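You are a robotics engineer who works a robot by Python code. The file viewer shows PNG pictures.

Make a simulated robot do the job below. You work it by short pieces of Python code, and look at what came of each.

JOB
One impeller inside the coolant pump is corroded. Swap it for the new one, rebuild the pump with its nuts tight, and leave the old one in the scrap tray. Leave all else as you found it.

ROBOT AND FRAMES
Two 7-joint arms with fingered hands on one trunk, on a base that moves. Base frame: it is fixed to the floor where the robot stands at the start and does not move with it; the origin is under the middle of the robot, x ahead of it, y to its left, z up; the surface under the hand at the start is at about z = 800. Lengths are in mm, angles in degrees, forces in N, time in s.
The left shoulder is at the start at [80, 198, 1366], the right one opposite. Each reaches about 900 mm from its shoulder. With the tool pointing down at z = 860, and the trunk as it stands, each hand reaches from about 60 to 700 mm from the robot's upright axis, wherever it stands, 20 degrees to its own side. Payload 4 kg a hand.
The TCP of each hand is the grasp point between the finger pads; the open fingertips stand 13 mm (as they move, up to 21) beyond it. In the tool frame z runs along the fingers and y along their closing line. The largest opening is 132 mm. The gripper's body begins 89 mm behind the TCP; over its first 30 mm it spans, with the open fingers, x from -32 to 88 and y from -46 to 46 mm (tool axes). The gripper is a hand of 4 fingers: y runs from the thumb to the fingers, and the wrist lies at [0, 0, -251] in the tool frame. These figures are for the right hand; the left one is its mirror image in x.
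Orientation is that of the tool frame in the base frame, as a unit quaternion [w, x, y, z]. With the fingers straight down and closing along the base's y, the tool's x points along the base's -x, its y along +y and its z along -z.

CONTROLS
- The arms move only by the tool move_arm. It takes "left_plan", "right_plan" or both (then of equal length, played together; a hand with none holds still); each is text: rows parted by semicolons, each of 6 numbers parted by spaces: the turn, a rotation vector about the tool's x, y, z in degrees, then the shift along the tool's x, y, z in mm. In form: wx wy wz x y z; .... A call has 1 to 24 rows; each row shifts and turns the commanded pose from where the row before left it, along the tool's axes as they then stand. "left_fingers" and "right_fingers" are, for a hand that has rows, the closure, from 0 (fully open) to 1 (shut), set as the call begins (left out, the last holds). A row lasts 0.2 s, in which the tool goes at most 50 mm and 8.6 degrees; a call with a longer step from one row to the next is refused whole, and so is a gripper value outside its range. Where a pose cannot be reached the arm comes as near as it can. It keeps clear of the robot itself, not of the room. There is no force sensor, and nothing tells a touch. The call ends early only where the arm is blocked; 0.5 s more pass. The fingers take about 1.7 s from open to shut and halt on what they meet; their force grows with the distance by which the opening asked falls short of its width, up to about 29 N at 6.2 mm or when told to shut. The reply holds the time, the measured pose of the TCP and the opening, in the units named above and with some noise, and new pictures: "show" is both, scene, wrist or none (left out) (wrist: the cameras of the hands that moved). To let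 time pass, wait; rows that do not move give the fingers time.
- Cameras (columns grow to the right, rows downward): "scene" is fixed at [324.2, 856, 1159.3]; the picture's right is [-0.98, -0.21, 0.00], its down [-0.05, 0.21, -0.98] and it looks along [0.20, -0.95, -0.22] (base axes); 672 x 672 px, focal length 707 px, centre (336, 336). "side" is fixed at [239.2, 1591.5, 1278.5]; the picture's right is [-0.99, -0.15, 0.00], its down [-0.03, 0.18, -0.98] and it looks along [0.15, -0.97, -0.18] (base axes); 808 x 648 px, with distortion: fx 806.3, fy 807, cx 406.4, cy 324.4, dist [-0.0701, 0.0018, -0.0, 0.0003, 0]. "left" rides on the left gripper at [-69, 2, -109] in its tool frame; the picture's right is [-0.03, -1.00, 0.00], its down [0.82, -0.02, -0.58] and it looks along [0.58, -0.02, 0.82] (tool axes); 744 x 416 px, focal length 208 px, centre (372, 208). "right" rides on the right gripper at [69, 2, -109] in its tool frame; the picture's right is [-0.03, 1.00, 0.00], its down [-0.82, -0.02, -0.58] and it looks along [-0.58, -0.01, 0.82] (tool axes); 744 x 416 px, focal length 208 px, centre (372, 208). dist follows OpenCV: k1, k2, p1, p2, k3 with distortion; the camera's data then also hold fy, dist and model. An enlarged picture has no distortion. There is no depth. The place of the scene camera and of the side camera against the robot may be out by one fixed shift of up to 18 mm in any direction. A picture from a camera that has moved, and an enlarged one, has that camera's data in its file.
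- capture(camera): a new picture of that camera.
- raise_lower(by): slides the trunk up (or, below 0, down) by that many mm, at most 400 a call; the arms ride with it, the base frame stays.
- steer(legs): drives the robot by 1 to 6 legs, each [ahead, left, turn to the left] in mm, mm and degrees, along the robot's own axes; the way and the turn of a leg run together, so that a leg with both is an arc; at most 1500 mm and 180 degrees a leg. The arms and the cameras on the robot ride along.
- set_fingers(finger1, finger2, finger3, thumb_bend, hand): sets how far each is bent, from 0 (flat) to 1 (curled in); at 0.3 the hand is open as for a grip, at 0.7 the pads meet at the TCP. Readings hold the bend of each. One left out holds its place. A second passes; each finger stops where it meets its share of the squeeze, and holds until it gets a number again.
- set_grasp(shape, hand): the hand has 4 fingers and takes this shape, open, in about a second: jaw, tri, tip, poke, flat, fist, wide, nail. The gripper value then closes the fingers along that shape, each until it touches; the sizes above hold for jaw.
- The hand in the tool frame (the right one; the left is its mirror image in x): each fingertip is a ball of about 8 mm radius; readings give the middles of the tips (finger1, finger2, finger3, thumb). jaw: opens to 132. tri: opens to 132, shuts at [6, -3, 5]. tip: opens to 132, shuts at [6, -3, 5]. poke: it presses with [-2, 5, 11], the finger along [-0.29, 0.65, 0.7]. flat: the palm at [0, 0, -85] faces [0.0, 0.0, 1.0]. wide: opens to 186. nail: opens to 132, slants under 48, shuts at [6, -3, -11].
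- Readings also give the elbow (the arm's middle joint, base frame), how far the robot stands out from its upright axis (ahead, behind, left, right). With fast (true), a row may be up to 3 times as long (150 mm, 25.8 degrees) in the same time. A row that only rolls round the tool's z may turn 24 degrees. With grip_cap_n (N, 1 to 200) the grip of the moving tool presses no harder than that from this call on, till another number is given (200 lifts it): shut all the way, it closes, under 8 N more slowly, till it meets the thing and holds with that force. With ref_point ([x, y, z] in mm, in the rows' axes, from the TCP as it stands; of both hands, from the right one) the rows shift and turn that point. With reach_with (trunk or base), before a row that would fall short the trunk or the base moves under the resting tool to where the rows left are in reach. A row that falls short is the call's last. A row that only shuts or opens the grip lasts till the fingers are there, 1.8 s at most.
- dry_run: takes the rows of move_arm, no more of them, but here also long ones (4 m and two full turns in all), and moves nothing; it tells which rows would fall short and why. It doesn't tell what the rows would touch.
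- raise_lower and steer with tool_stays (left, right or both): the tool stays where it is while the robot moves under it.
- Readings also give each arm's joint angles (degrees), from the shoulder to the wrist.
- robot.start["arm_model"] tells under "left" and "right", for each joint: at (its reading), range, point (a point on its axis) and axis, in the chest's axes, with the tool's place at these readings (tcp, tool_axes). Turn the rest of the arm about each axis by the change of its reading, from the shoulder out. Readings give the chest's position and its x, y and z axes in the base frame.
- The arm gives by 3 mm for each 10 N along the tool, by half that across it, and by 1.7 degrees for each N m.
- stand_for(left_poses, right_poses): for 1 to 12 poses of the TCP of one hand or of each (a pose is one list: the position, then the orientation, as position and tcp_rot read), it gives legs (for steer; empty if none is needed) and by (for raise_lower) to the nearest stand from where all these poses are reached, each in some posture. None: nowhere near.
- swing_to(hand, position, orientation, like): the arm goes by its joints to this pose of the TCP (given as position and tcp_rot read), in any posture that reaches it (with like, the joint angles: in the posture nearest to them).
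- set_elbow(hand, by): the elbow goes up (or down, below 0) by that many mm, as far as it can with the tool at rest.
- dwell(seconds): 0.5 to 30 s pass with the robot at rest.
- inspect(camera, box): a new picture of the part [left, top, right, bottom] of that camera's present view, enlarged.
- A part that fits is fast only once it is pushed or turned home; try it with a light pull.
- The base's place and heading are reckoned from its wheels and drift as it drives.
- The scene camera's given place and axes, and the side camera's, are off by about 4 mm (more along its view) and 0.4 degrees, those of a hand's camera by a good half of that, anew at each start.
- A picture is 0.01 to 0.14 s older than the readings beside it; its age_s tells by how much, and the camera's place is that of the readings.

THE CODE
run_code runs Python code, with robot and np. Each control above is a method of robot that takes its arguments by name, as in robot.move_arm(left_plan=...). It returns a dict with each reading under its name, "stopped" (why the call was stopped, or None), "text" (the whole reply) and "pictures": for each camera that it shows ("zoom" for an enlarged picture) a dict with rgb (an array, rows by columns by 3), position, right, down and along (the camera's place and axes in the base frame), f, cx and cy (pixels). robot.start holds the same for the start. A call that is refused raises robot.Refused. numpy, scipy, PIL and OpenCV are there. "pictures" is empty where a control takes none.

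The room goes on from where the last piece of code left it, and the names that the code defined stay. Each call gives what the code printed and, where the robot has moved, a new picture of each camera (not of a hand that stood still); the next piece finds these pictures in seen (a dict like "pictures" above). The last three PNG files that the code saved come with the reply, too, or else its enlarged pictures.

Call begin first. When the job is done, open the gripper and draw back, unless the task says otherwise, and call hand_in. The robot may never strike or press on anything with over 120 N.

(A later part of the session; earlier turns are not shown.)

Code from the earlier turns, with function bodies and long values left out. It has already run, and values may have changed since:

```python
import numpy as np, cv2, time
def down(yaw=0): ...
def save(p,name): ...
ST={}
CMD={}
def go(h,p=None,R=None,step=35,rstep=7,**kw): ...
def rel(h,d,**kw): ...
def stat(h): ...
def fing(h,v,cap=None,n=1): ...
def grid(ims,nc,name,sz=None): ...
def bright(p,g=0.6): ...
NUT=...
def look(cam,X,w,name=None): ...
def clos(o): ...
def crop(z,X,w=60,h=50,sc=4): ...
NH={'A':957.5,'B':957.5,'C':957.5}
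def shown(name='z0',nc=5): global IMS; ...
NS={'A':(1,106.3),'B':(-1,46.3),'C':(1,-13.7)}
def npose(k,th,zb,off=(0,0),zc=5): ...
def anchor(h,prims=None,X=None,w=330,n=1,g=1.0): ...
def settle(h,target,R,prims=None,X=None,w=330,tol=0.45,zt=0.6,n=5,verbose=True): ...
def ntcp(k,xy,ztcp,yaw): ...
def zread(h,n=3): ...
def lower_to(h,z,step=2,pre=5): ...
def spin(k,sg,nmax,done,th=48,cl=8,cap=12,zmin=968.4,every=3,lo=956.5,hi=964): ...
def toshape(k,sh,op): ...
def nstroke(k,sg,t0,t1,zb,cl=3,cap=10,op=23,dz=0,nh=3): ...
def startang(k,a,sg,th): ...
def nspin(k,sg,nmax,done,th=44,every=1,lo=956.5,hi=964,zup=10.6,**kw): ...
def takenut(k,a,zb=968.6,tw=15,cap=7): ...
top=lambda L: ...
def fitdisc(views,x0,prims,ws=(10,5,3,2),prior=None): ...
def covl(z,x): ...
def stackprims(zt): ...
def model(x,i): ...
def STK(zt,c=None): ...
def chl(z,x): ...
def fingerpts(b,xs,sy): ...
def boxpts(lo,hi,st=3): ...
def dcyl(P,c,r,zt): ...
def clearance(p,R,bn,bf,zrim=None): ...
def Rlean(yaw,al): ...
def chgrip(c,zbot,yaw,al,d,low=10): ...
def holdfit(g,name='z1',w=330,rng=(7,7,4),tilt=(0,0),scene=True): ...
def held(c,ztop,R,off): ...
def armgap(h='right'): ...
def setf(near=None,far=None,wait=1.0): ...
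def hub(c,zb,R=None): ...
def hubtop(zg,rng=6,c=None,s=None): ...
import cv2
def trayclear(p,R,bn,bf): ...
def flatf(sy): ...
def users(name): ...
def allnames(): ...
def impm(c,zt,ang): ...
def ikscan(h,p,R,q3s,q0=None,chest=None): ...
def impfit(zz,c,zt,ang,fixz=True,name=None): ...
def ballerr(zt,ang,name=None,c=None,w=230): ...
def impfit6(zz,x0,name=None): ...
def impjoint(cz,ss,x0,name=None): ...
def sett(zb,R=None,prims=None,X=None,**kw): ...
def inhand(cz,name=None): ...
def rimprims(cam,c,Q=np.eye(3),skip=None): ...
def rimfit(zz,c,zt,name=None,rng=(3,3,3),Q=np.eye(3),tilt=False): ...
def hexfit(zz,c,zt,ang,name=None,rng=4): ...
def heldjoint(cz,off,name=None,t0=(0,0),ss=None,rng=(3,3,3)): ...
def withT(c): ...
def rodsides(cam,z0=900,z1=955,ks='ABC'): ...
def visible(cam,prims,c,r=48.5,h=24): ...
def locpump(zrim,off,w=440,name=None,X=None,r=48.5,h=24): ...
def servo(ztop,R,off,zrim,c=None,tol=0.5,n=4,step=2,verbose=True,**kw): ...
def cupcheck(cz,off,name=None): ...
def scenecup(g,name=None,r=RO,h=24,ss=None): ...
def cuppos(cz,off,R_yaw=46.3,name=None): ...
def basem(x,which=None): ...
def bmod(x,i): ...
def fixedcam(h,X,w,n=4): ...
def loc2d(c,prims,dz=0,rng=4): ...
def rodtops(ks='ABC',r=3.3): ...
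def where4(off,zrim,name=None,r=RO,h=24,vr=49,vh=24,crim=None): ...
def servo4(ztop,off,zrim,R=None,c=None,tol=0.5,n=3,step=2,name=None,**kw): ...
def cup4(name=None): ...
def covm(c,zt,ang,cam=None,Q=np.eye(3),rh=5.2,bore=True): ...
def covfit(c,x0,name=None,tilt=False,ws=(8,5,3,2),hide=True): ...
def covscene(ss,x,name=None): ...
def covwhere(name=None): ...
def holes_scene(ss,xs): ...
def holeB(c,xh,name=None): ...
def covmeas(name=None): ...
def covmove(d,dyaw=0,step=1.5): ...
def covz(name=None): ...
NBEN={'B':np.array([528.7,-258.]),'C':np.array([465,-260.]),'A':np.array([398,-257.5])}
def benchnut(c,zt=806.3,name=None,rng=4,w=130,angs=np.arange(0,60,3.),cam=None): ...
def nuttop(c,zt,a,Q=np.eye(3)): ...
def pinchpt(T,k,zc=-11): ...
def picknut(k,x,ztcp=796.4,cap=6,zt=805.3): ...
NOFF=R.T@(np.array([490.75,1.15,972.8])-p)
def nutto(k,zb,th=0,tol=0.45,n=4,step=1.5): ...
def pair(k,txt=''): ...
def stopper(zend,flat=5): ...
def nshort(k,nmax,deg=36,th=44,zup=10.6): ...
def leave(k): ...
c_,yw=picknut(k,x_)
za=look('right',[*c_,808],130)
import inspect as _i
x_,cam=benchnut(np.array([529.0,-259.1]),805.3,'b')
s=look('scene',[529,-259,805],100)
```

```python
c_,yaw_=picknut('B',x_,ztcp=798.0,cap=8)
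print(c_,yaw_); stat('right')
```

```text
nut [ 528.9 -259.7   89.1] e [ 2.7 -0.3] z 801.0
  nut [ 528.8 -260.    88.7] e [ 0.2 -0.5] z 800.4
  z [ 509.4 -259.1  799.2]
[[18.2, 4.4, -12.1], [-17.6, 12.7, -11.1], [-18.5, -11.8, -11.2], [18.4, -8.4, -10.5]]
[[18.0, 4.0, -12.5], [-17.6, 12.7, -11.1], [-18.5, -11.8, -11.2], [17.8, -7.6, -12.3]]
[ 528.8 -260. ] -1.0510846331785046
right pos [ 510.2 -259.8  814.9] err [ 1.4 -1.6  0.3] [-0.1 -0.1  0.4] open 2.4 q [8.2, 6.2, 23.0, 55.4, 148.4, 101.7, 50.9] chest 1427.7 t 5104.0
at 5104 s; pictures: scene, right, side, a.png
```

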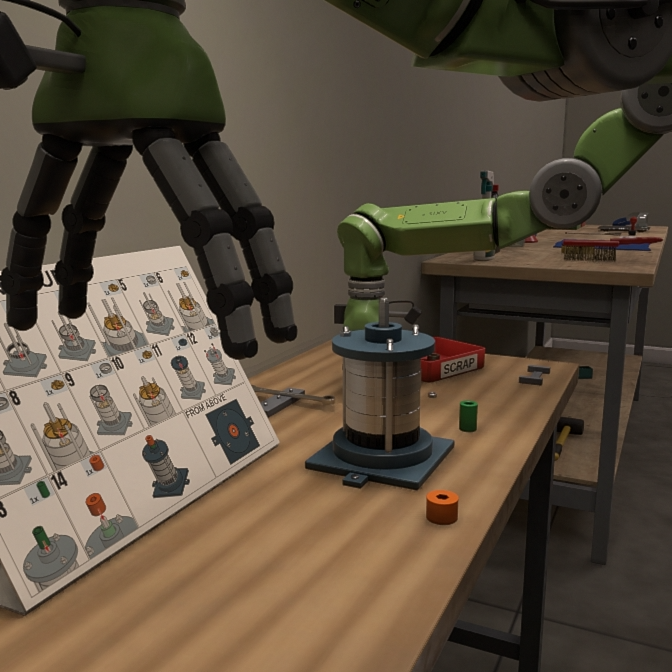

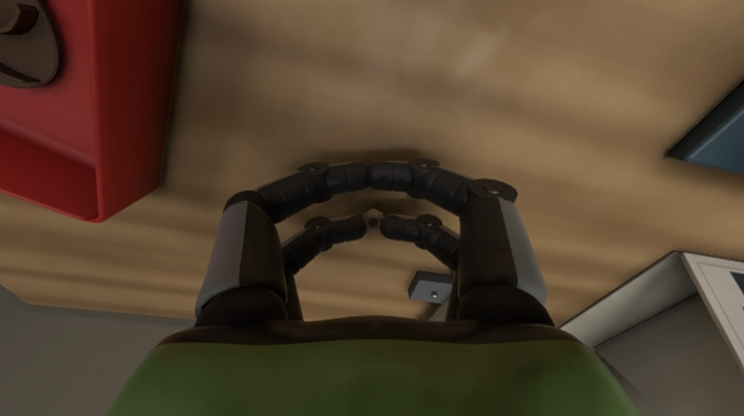

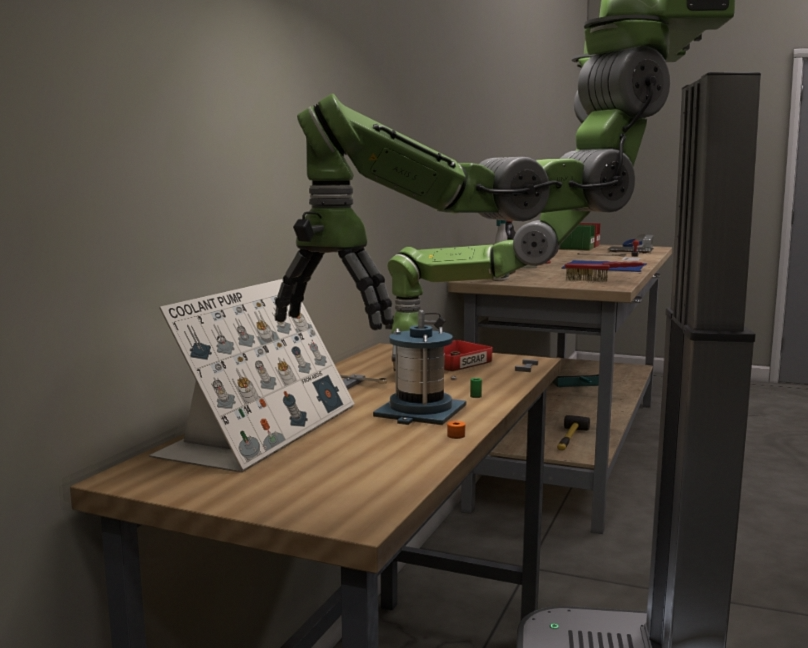

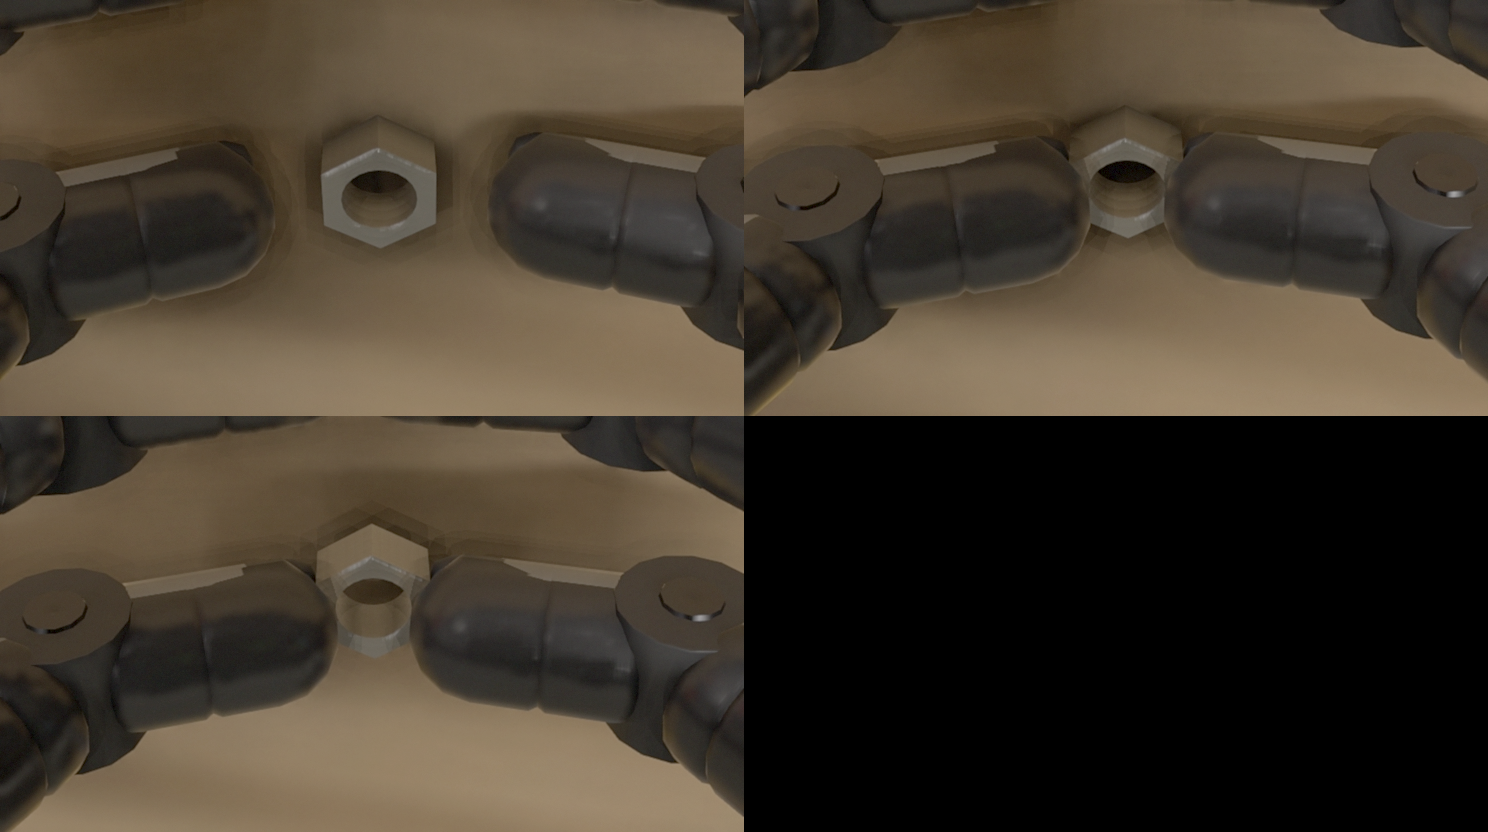

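```python
p,R=CMD['right']
go('right',np.r_[p[:2],860],R,step=8)
go('right',[480,-220,1020],down(10),step=22)
go('right',*npose('B',0,1035,zc=-11),step=22,rstep=6)
go('right',*npose('B',0,986,zc=-11),step=8)
stat('right'); print(ST['right_fingertips'])
c=settle('right',*npose('B',0,986,zc=-11),n=3)
T=c['T']; print(T[0], pinchpt(T,'B'))
save(bright(look('right',[*NUT['B'],975],130)),'a')
s=look('scene',[*NUT['B'],975],112); save(s,'b')
```

```text
right pos [393.9 -36.6 974.7] err [ 0.7 -0.9 -0.3] [-0.1 -0.1  0.4] open 2.5 q [-27.2, -25.4, 58.3, 76.4, 125.6, 140.2, 16.4] chest 1432.8 t 5111.8
[[18.0, 4.0, -12.5], [-17.6, 12.7, -11.1], [-18.5, -11.8, -11.2], [17.8, -7.6, -12.3]]
  e [ 0.  -1.4 -0.9]  e [ 0.1  0.4 -0.9]  e [-0.9 -0.   1.1]  e [-0.  -0.3 -0.5]
[393.2 -36.  974.5] [405.5 -23.  985.6]
at 5114 s; pictures: scene, right, side, a.png, b.png
```

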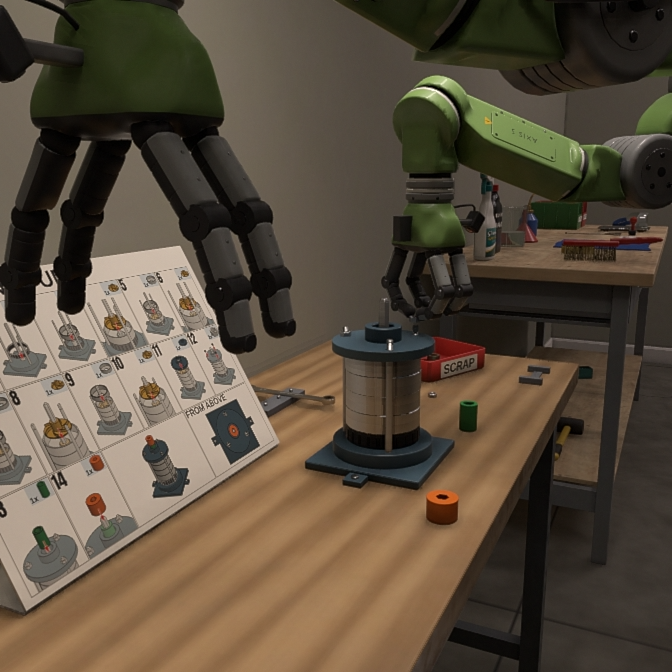

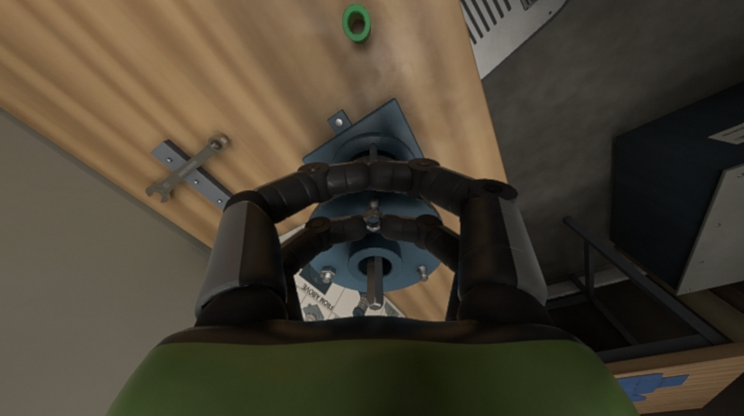

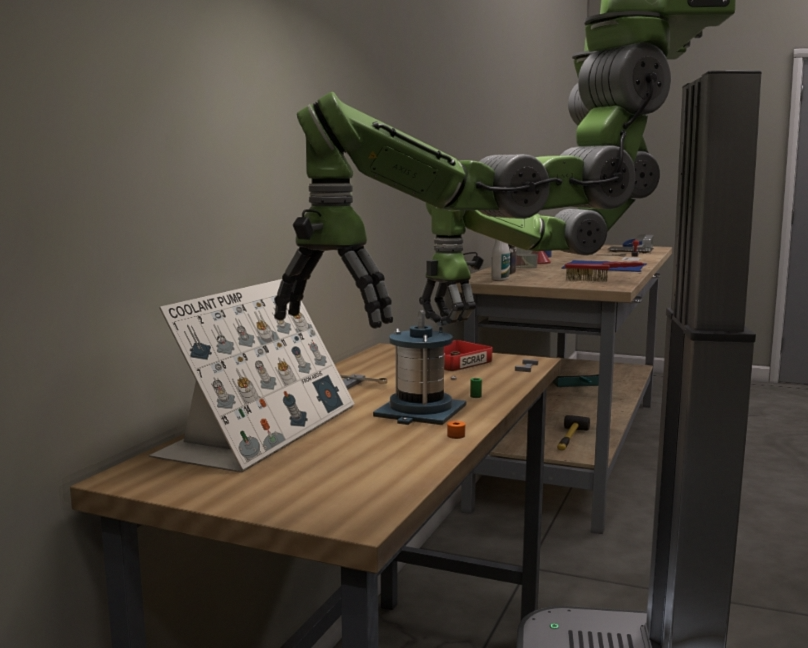

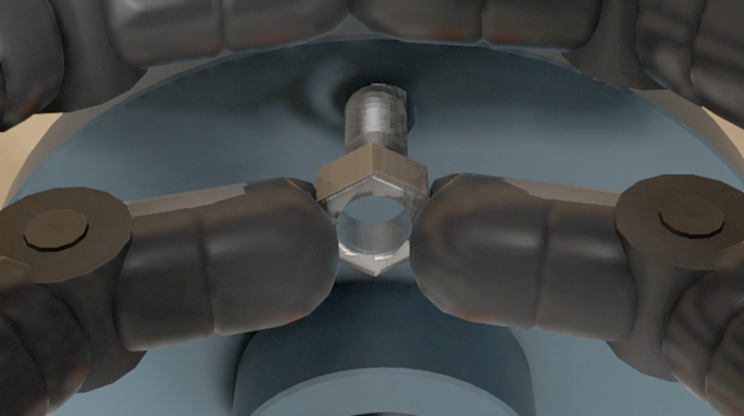

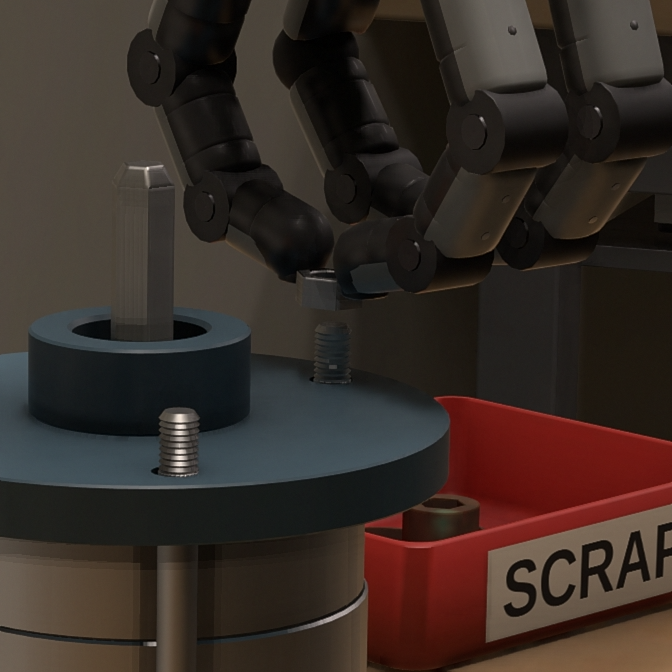

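```python
cam=fixedcam('right',[*NUT['B'],978],130,3); T=cam['T']
for zt in (T[0][2]+5.0,T[0][2]+6.0,T[0][2]+7):
    x,_=benchnut(pinchpt(T,'B')[:2],zt,'a' if abs(zt-T[0][2]-6)<.01 else None,cam=cam,angs=46.3+90+np.arange(-9,10,3.))
    print(zt,x,np.round(T[1].T@(np.array([*x[:2],zt-6.5])-T[0]),2))
s=look('scene',[*NUT['B'],972],40*3)
sc=crop(s,[*NUT['B'],972],60,60,8); cv2.imwrite('b.png',sc[:,:,::-1])
```

```text
978.7000000000002 [406.7 -21.4 131.2] [-19.1  -0.    1.5]
979.7000000000002 [406.3 -21.9 136.6] [-18.5  -0.1   0.5]
980.7000000000002 [405.7 -22.5 135.3] [-17.7  -0.   -0.5]
at 5116 s; pictures: scene, side, a.png, b.png
```

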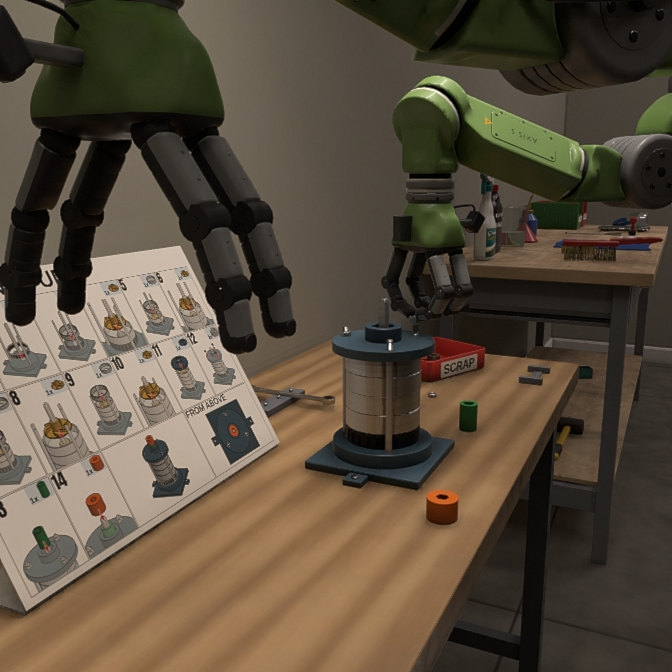

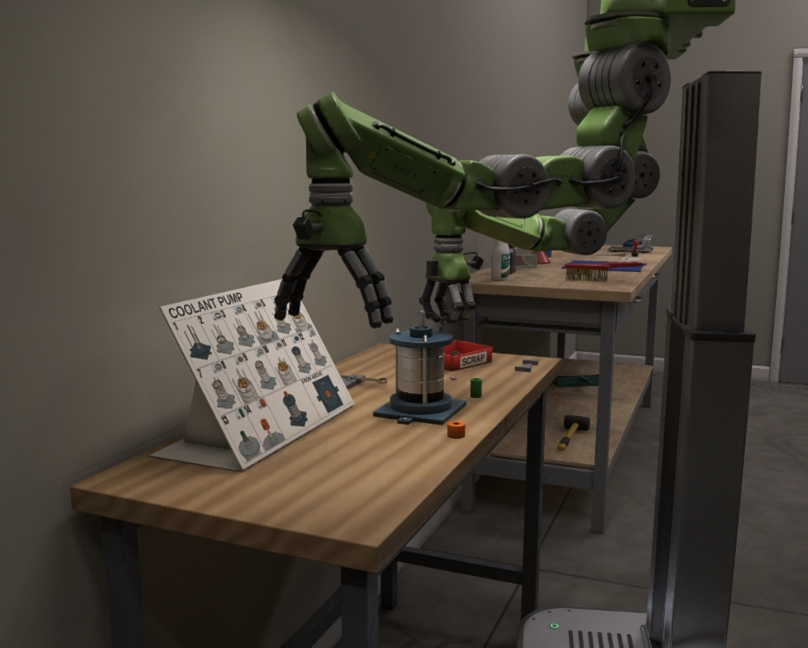

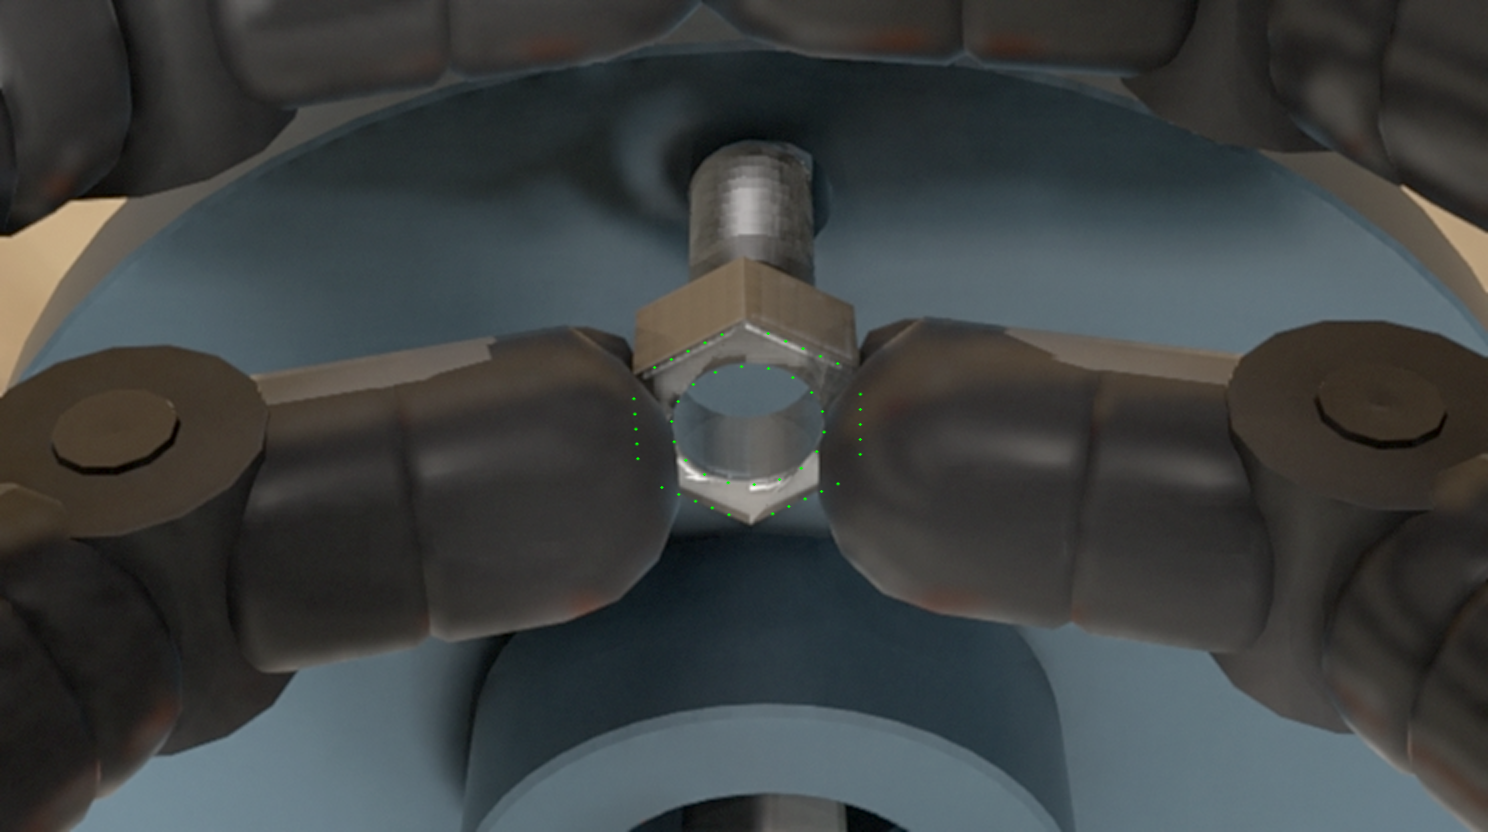

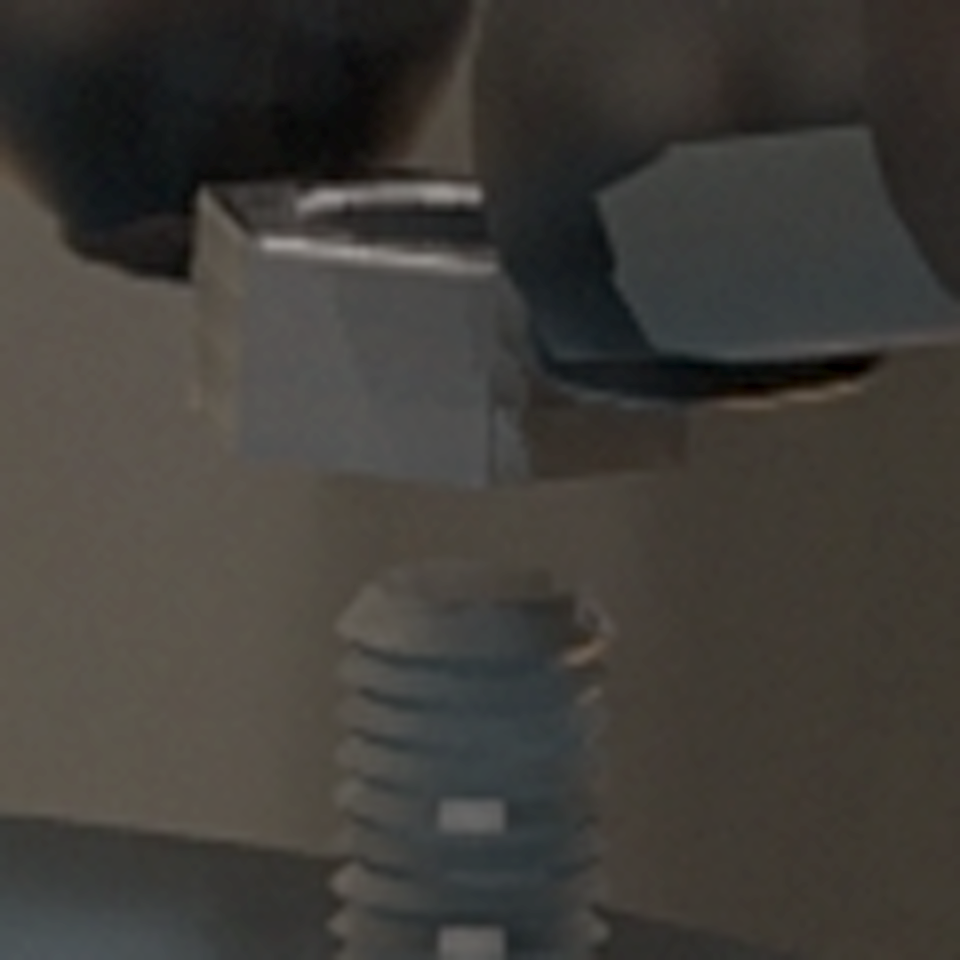

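```python
NOFF=np.array([-18.5,-0.1,0.5]); k='B'
nutto(k,971.2,n=5); ims=[pair(k,'971.2')]
for zb in (968.5,966):
    nutto(k,zb,n=0,step=0.8); c,e=anchor('right',g=0.4); print(zb,np.round(e,2),ST['right_fingertips']); ims.append(pair(k,str(zb)))
grid(ims,3,'a')
```

```text
e [ 0.8  0.4 -0. ]  e [ 0.1  1.  -1.2]  e [0.3 0.1 0.9]  e [-0.6 -0.2  0.2]  e [-0.1 -0.4 -0.1]
968.5 [-0.4 -0.2  0.9] [[18.0, 4.0, -12.5], [-17.6, 12.7, -11.1], [-18.5, -11.8, -11.2], [17.8, -7.6, -12.3]]
966 [-0.8 -0.2 -0.2] [[18.0, 4.0, -12.5], [-17.6, 12.7, -11.1], [-18.5, -11.8, -11.2], [17.8, -7.6, -12.3]]
at 5121 s; pictures: scene, right, side, a.png
```

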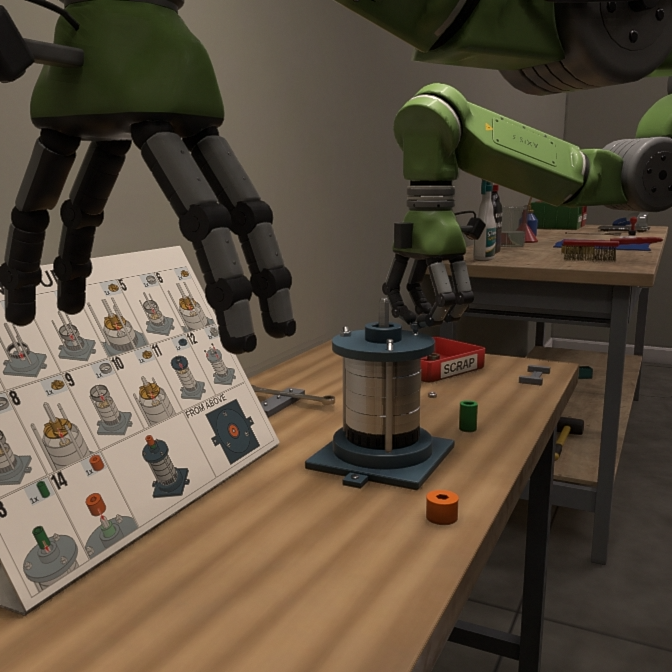

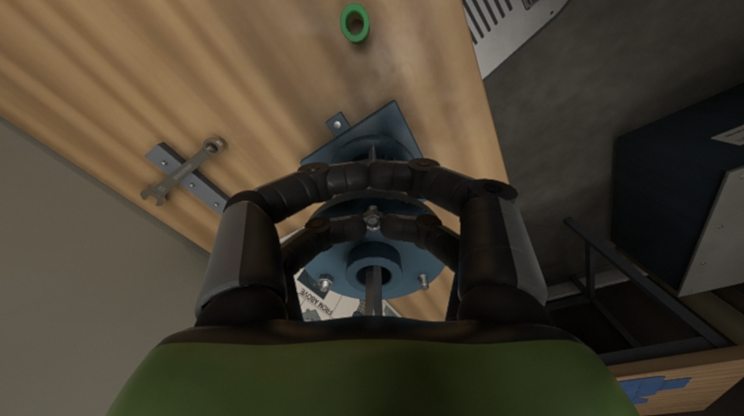

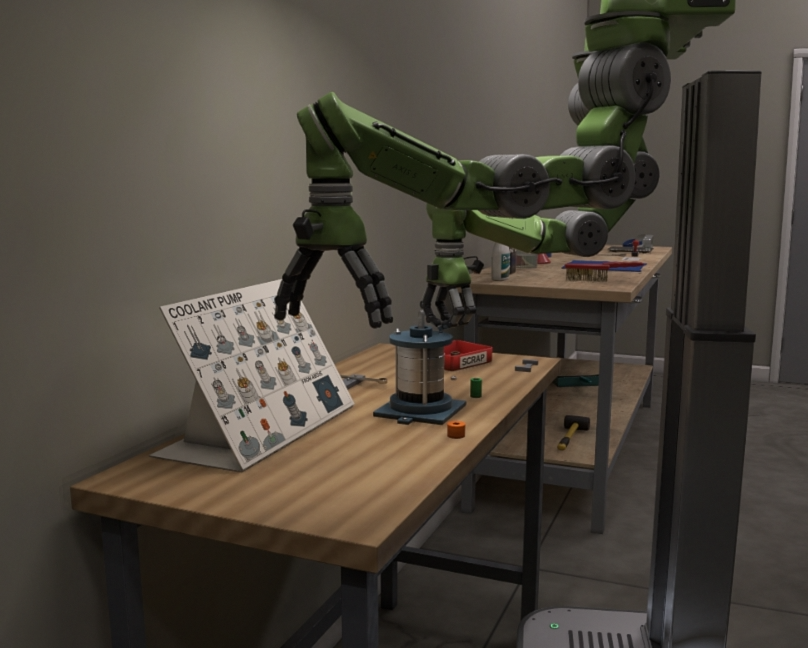

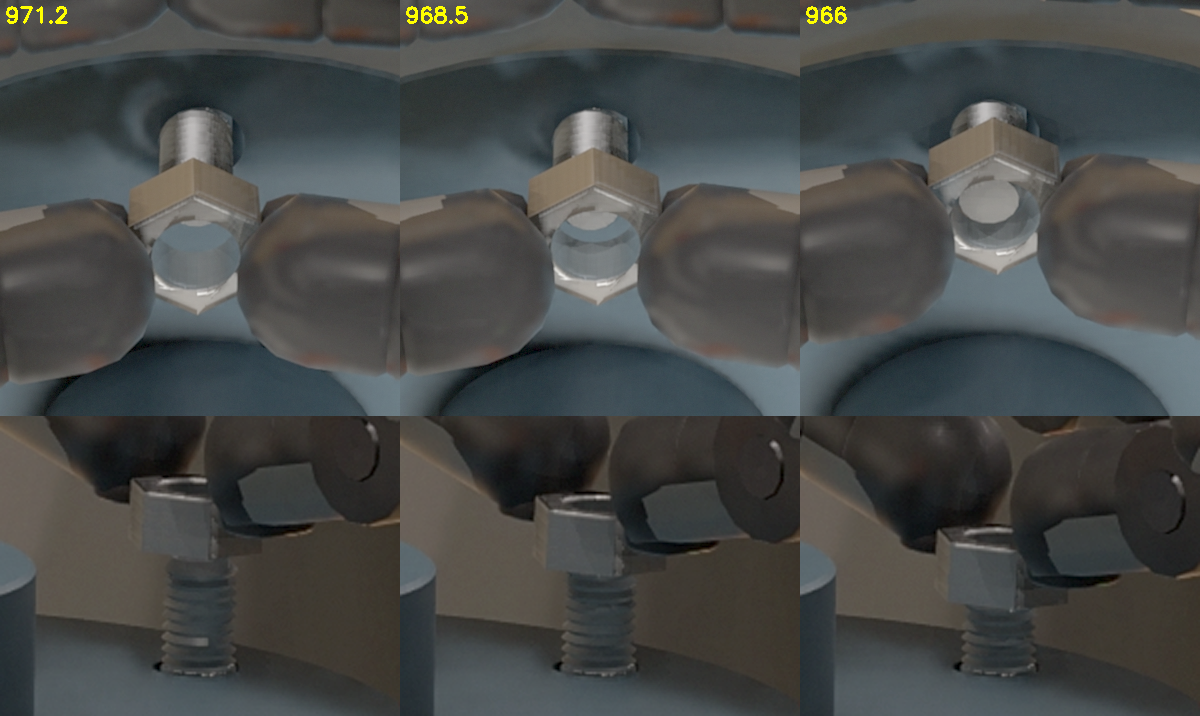

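```python
ims=[]
nutto(k,963.5,n=0,step=0.8); c,e=anchor('right',g=0.4); print(np.round(e,2)); ims.append(pair(k,'963.5'))
fing('right',clos(23),cap=10,n=4); ims.append(pair(k,'open'))
go('right',*npose(k,0,975,zc=-11),step=3); ims.append(pair(k,'up'))
grid(ims,3,'a')
```

```text
[-0.2 -0.1 -0.8]
at 5125 s; pictures: scene, right, side, a.png
```

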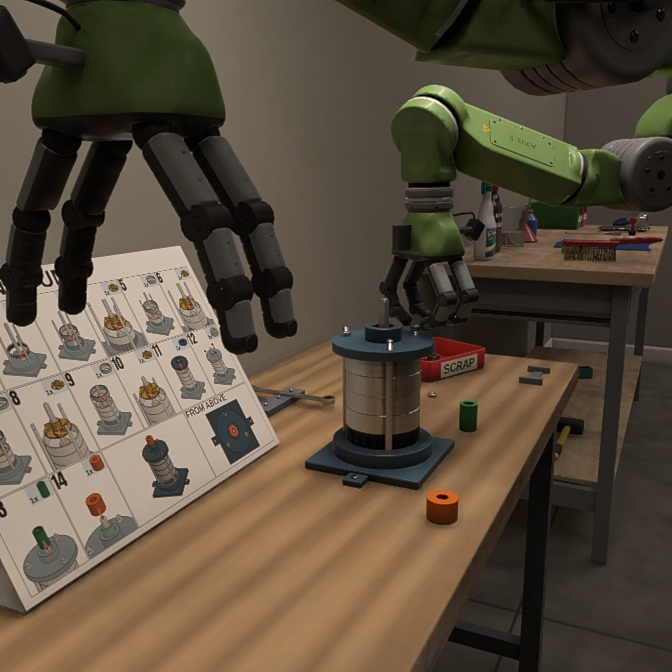

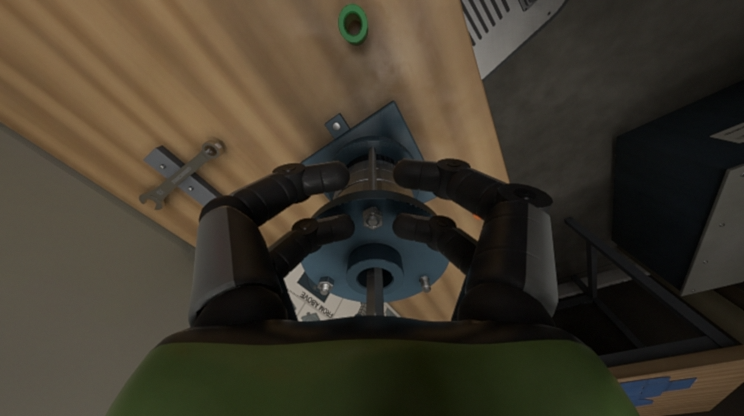

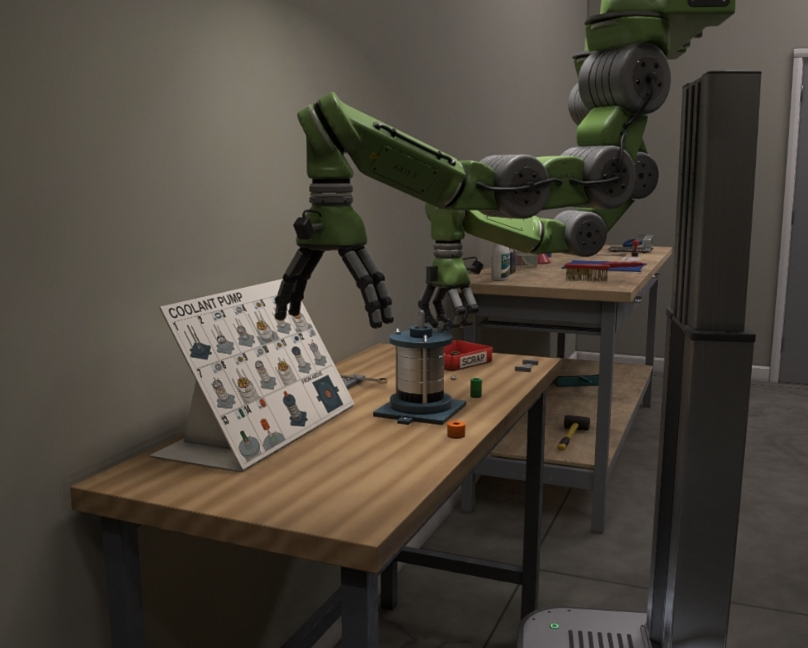

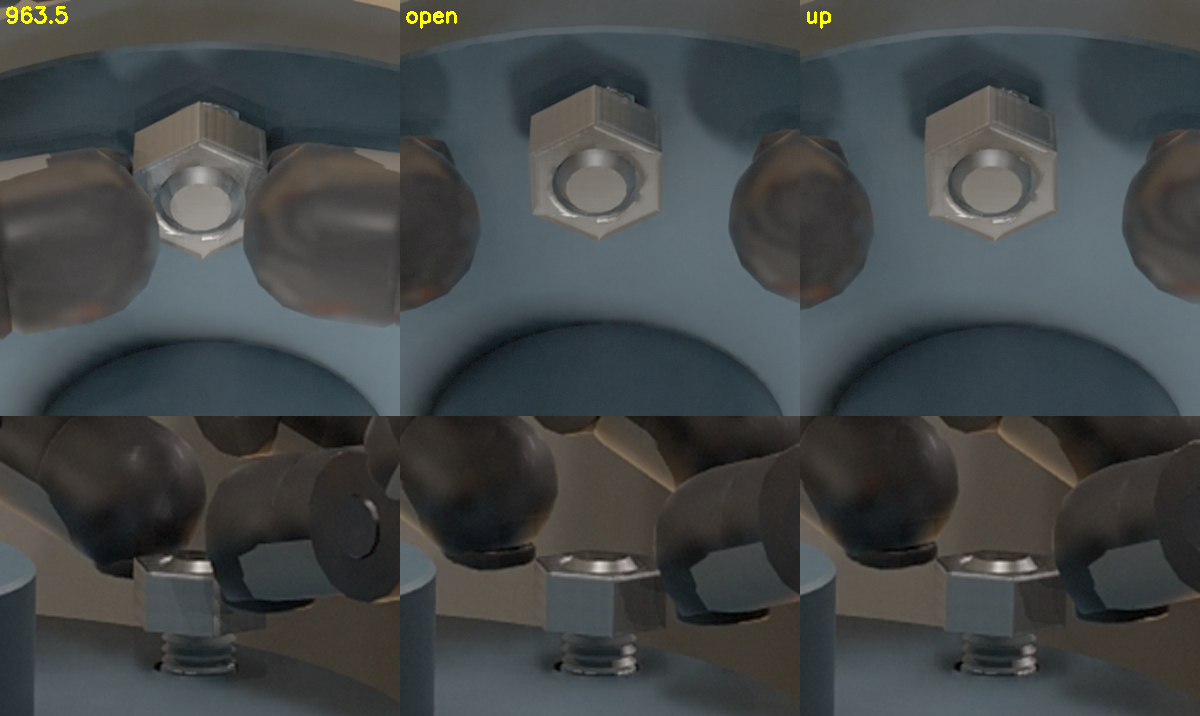

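```python
NH[k]=962; IMS=[]
nspin(k,-1,6,lambda log:False); shown('a',4)
```

```text
0 t0 -2 aim [-0.5  0.1 -0.1] pinch 8.0 err [0.3 1.9 1.4] nut [961.6, 32.0, 0.86]
1 t0 16 aim [ 0.5 -0.2 -0.6] pinch 8.8 err [ 0.3 -0.5 -0. ] nut [961.4, 32.0, 0.9]
2 t0 16 aim [0.4 0.9 0.4] pinch 7.9 err [1.5 0.  0.6] nut [961.2, 30.0, 0.86]
3 t0 14 aim [0.2 0.  0.4] pinch 7.2 err [0.9 1.  0.2] nut [961.0, 34.0, 0.86]
4 t0 18 aim [-0.3  0.2  0.7] pinch 7.5 err [0.6 0.7 0.7] nut [960.8, 34.0, 0.86]
5 t0 18 aim [ 0.8  1.3 -0.3] pinch 8.3 err [2.2 0.8 0.4] nut [960.6, 34.0, 0.8]
at 5185 s; pictures: scene, right, side, a.png
```

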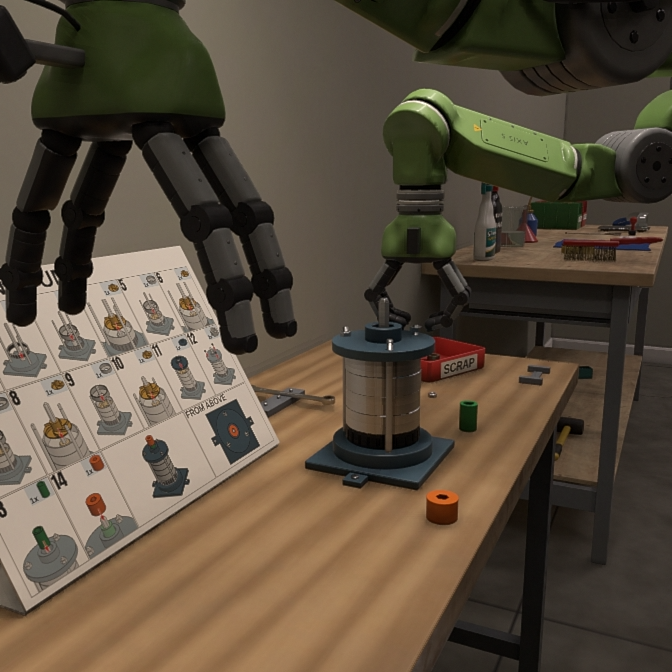

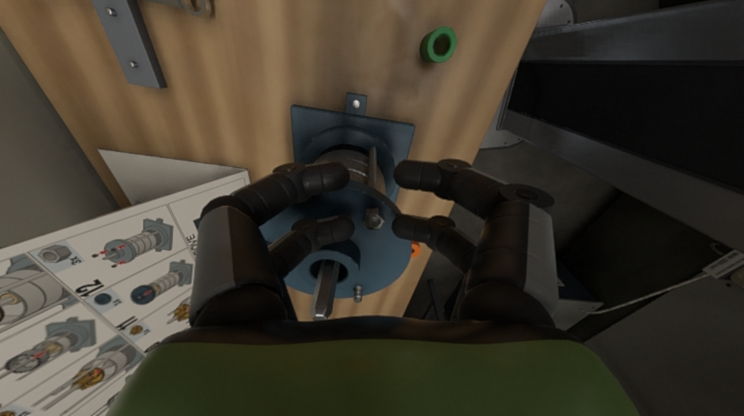

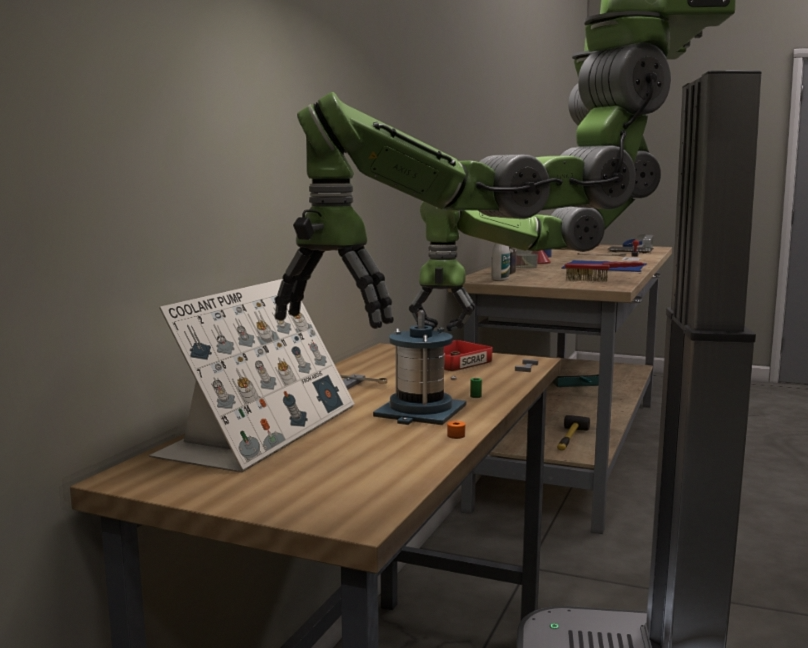

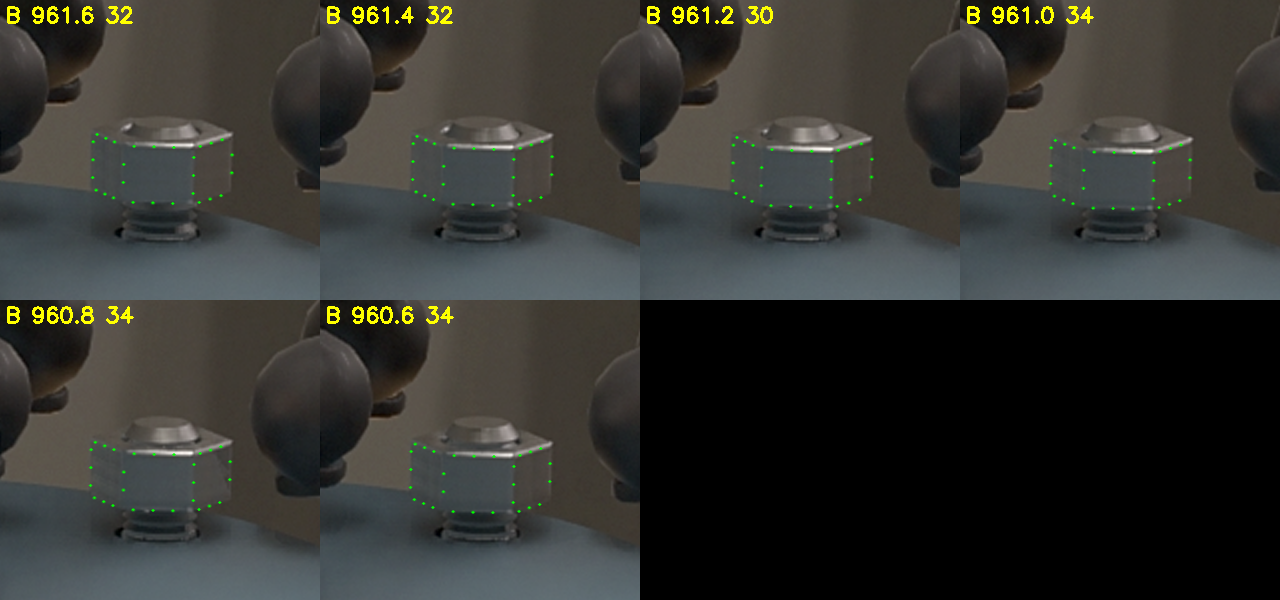

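```python
nspin(k,-1,20,stopper(957.6),every=2); shown('a',4)
```

```text
0 t0 16 aim [ 0.5 -0.2 -0.7] pinch 7.0 err [ 0.1 -0.2  1.1] nut [960.4, 32.0, 0.82]
1 t0 16 aim [0.1 1.1 0.4] pinch 7.9 err [1.5 1.5 1.4] nut [960.2, 32.0, 0.81]
2 t0 16 aim [-0.   0.6 -1.1] pinch 7.7 err [2.  0.7 0.9] nut [959.9, 30.0, 0.78]
3 t0 14 aim [ 1.6  0.1 -0.1] pinch 8.7 err [ 0.9 -0.6  0.6] nut [959.8, 32.0, 0.81]
4 t0 16 aim [0.9 0.6 0.2] pinch 7.9 err [ 1.4  0.6 -0.6] nut [959.4, 32.0, 0.82]
5 t0 16 aim [-0.1  0.4 -0.7] pinch 6.8 err [ 0.7 -0.3  2.7] nut [959.3, 32.0, 0.83]
6 t0 16 aim [1.1 0.3 0.4] pinch 7.7 err [ 0.6 -0.2  2.1] nut [959.2, 34.0, 0.83]
7 t0 18 aim [1.1 0.1 1. ] pinch 8.6 err [1.7 1.5 0.8] nut [958.8, 32.0, 0.81]
8 t0 16 aim [ 0.6  1.3 -0.3] pinch 8.7 err [ 0.6 -0.6 -0. ] nut [958.7, 32.0, 0.82]
9 t0 16 aim [ 1.3  0.8 -1.3] pinch 7.2 err [0.2 0.1 0.1] nut [958.4, 32.0, 0.83]
10 t0 16 aim [ 0.2 -0.   1.1] pinch 7.2 err [0.2 0.6 1. ] nut [958.4, 32.0, 0.86]
11 t0 16 aim [0.6 0.7 0.6] pinch 6.6 err [ 0.8  0.1 -0.8] nut [958.1, 32.0, 0.84]
12 t0 16 aim [ 0.7  0.5 -0.2] pinch 7.9 err [ 2.1 -0.1  0.6] nut [957.8, 34.0, 0.83]
13 t0 18 aim [ 0.5  1.1 -0. ] pinch 8.1 err [ 0.7 -0.8 -0.4] nut [957.3, 30.0, 0.81]
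14 t0 14 aim [-0.1 -0.2 -0.7] pinch 7.9 err [ 0.7 -0.7  0.5] nut [957.2, 32.0, 0.82]
at 5330 s; pictures: scene, side, a.png
```

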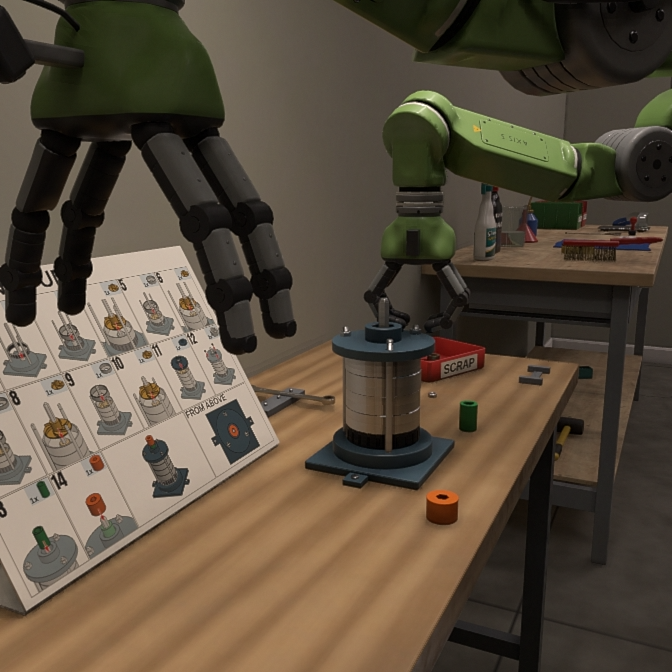

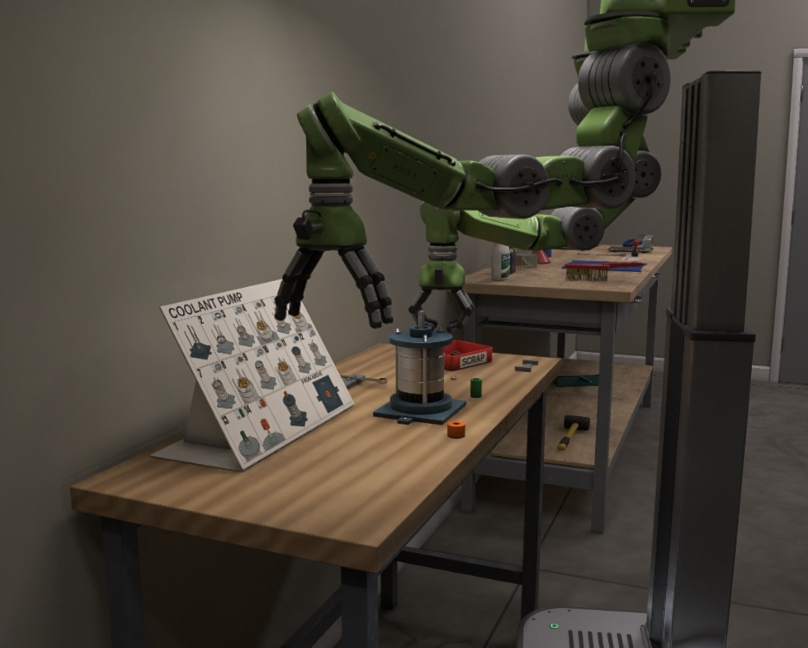

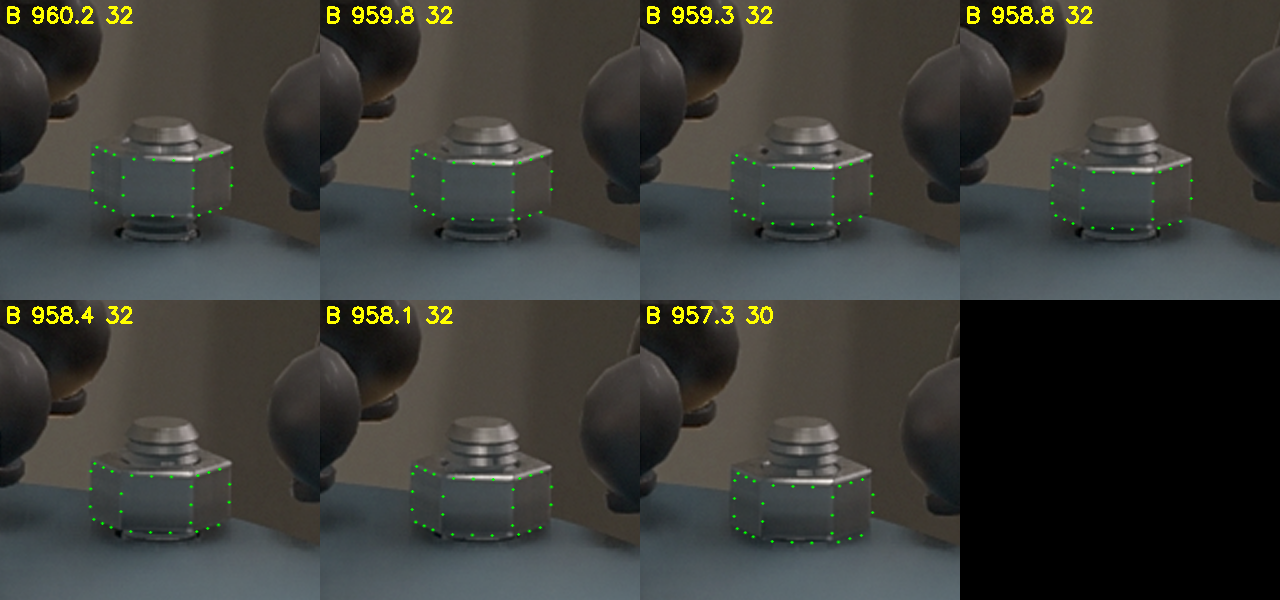

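```python
print(nshort(k,9)); shown('a',4)
```

```text
0 t0 16 d 36 pinch 8.7 err [2.  2.1 1.6] nut [957.5, 58.0, 0.82] turned 34.0 total 34.0
1 t0 42 d 36 pinch 8.5 err [ 3.1 -0.2  0.7] nut [957.4, 24.0, 0.78] turned 34.0 total 68.0
2 t0 8 d 36 pinch 8.5 err [1.7 0.4 2.7] nut [957.0, 48.0, 0.79] turned 36.0 total 104.0
3 t0 32 d 36 pinch 7.9 err [ 0.2 -0.3  1.2] nut [957.2, 10.0, 0.86] turned 38.0 total 142.0
4 t0 -6 d 36 pinch 8.8 err [0.5 0.8 1. ] nut [957.0, 36.0, 0.9] turned 34.0 total 176.0
5 t0 20 d 36 pinch 7.9 err [0.7 1.2 1.1] nut [957.1, 2.0, 0.81] turned 34.0 total 210.0
6 t0 46 d 36 pinch 8.5 err [ 1.1  1.1 -2.2] nut [957.1, 30.0, 0.79] turned 32.0 total 242.0
7 t0 14 d 36 pinch 8.3 err [0.5 1.4 0.9] nut [957.0, 22.0, 0.83] turned 8.0 total 250.0
((np.float64(957.0), np.float64(22.0), 0.83), np.float64(250.0))
at 5405 s; pictures: scene, side, a.png
```

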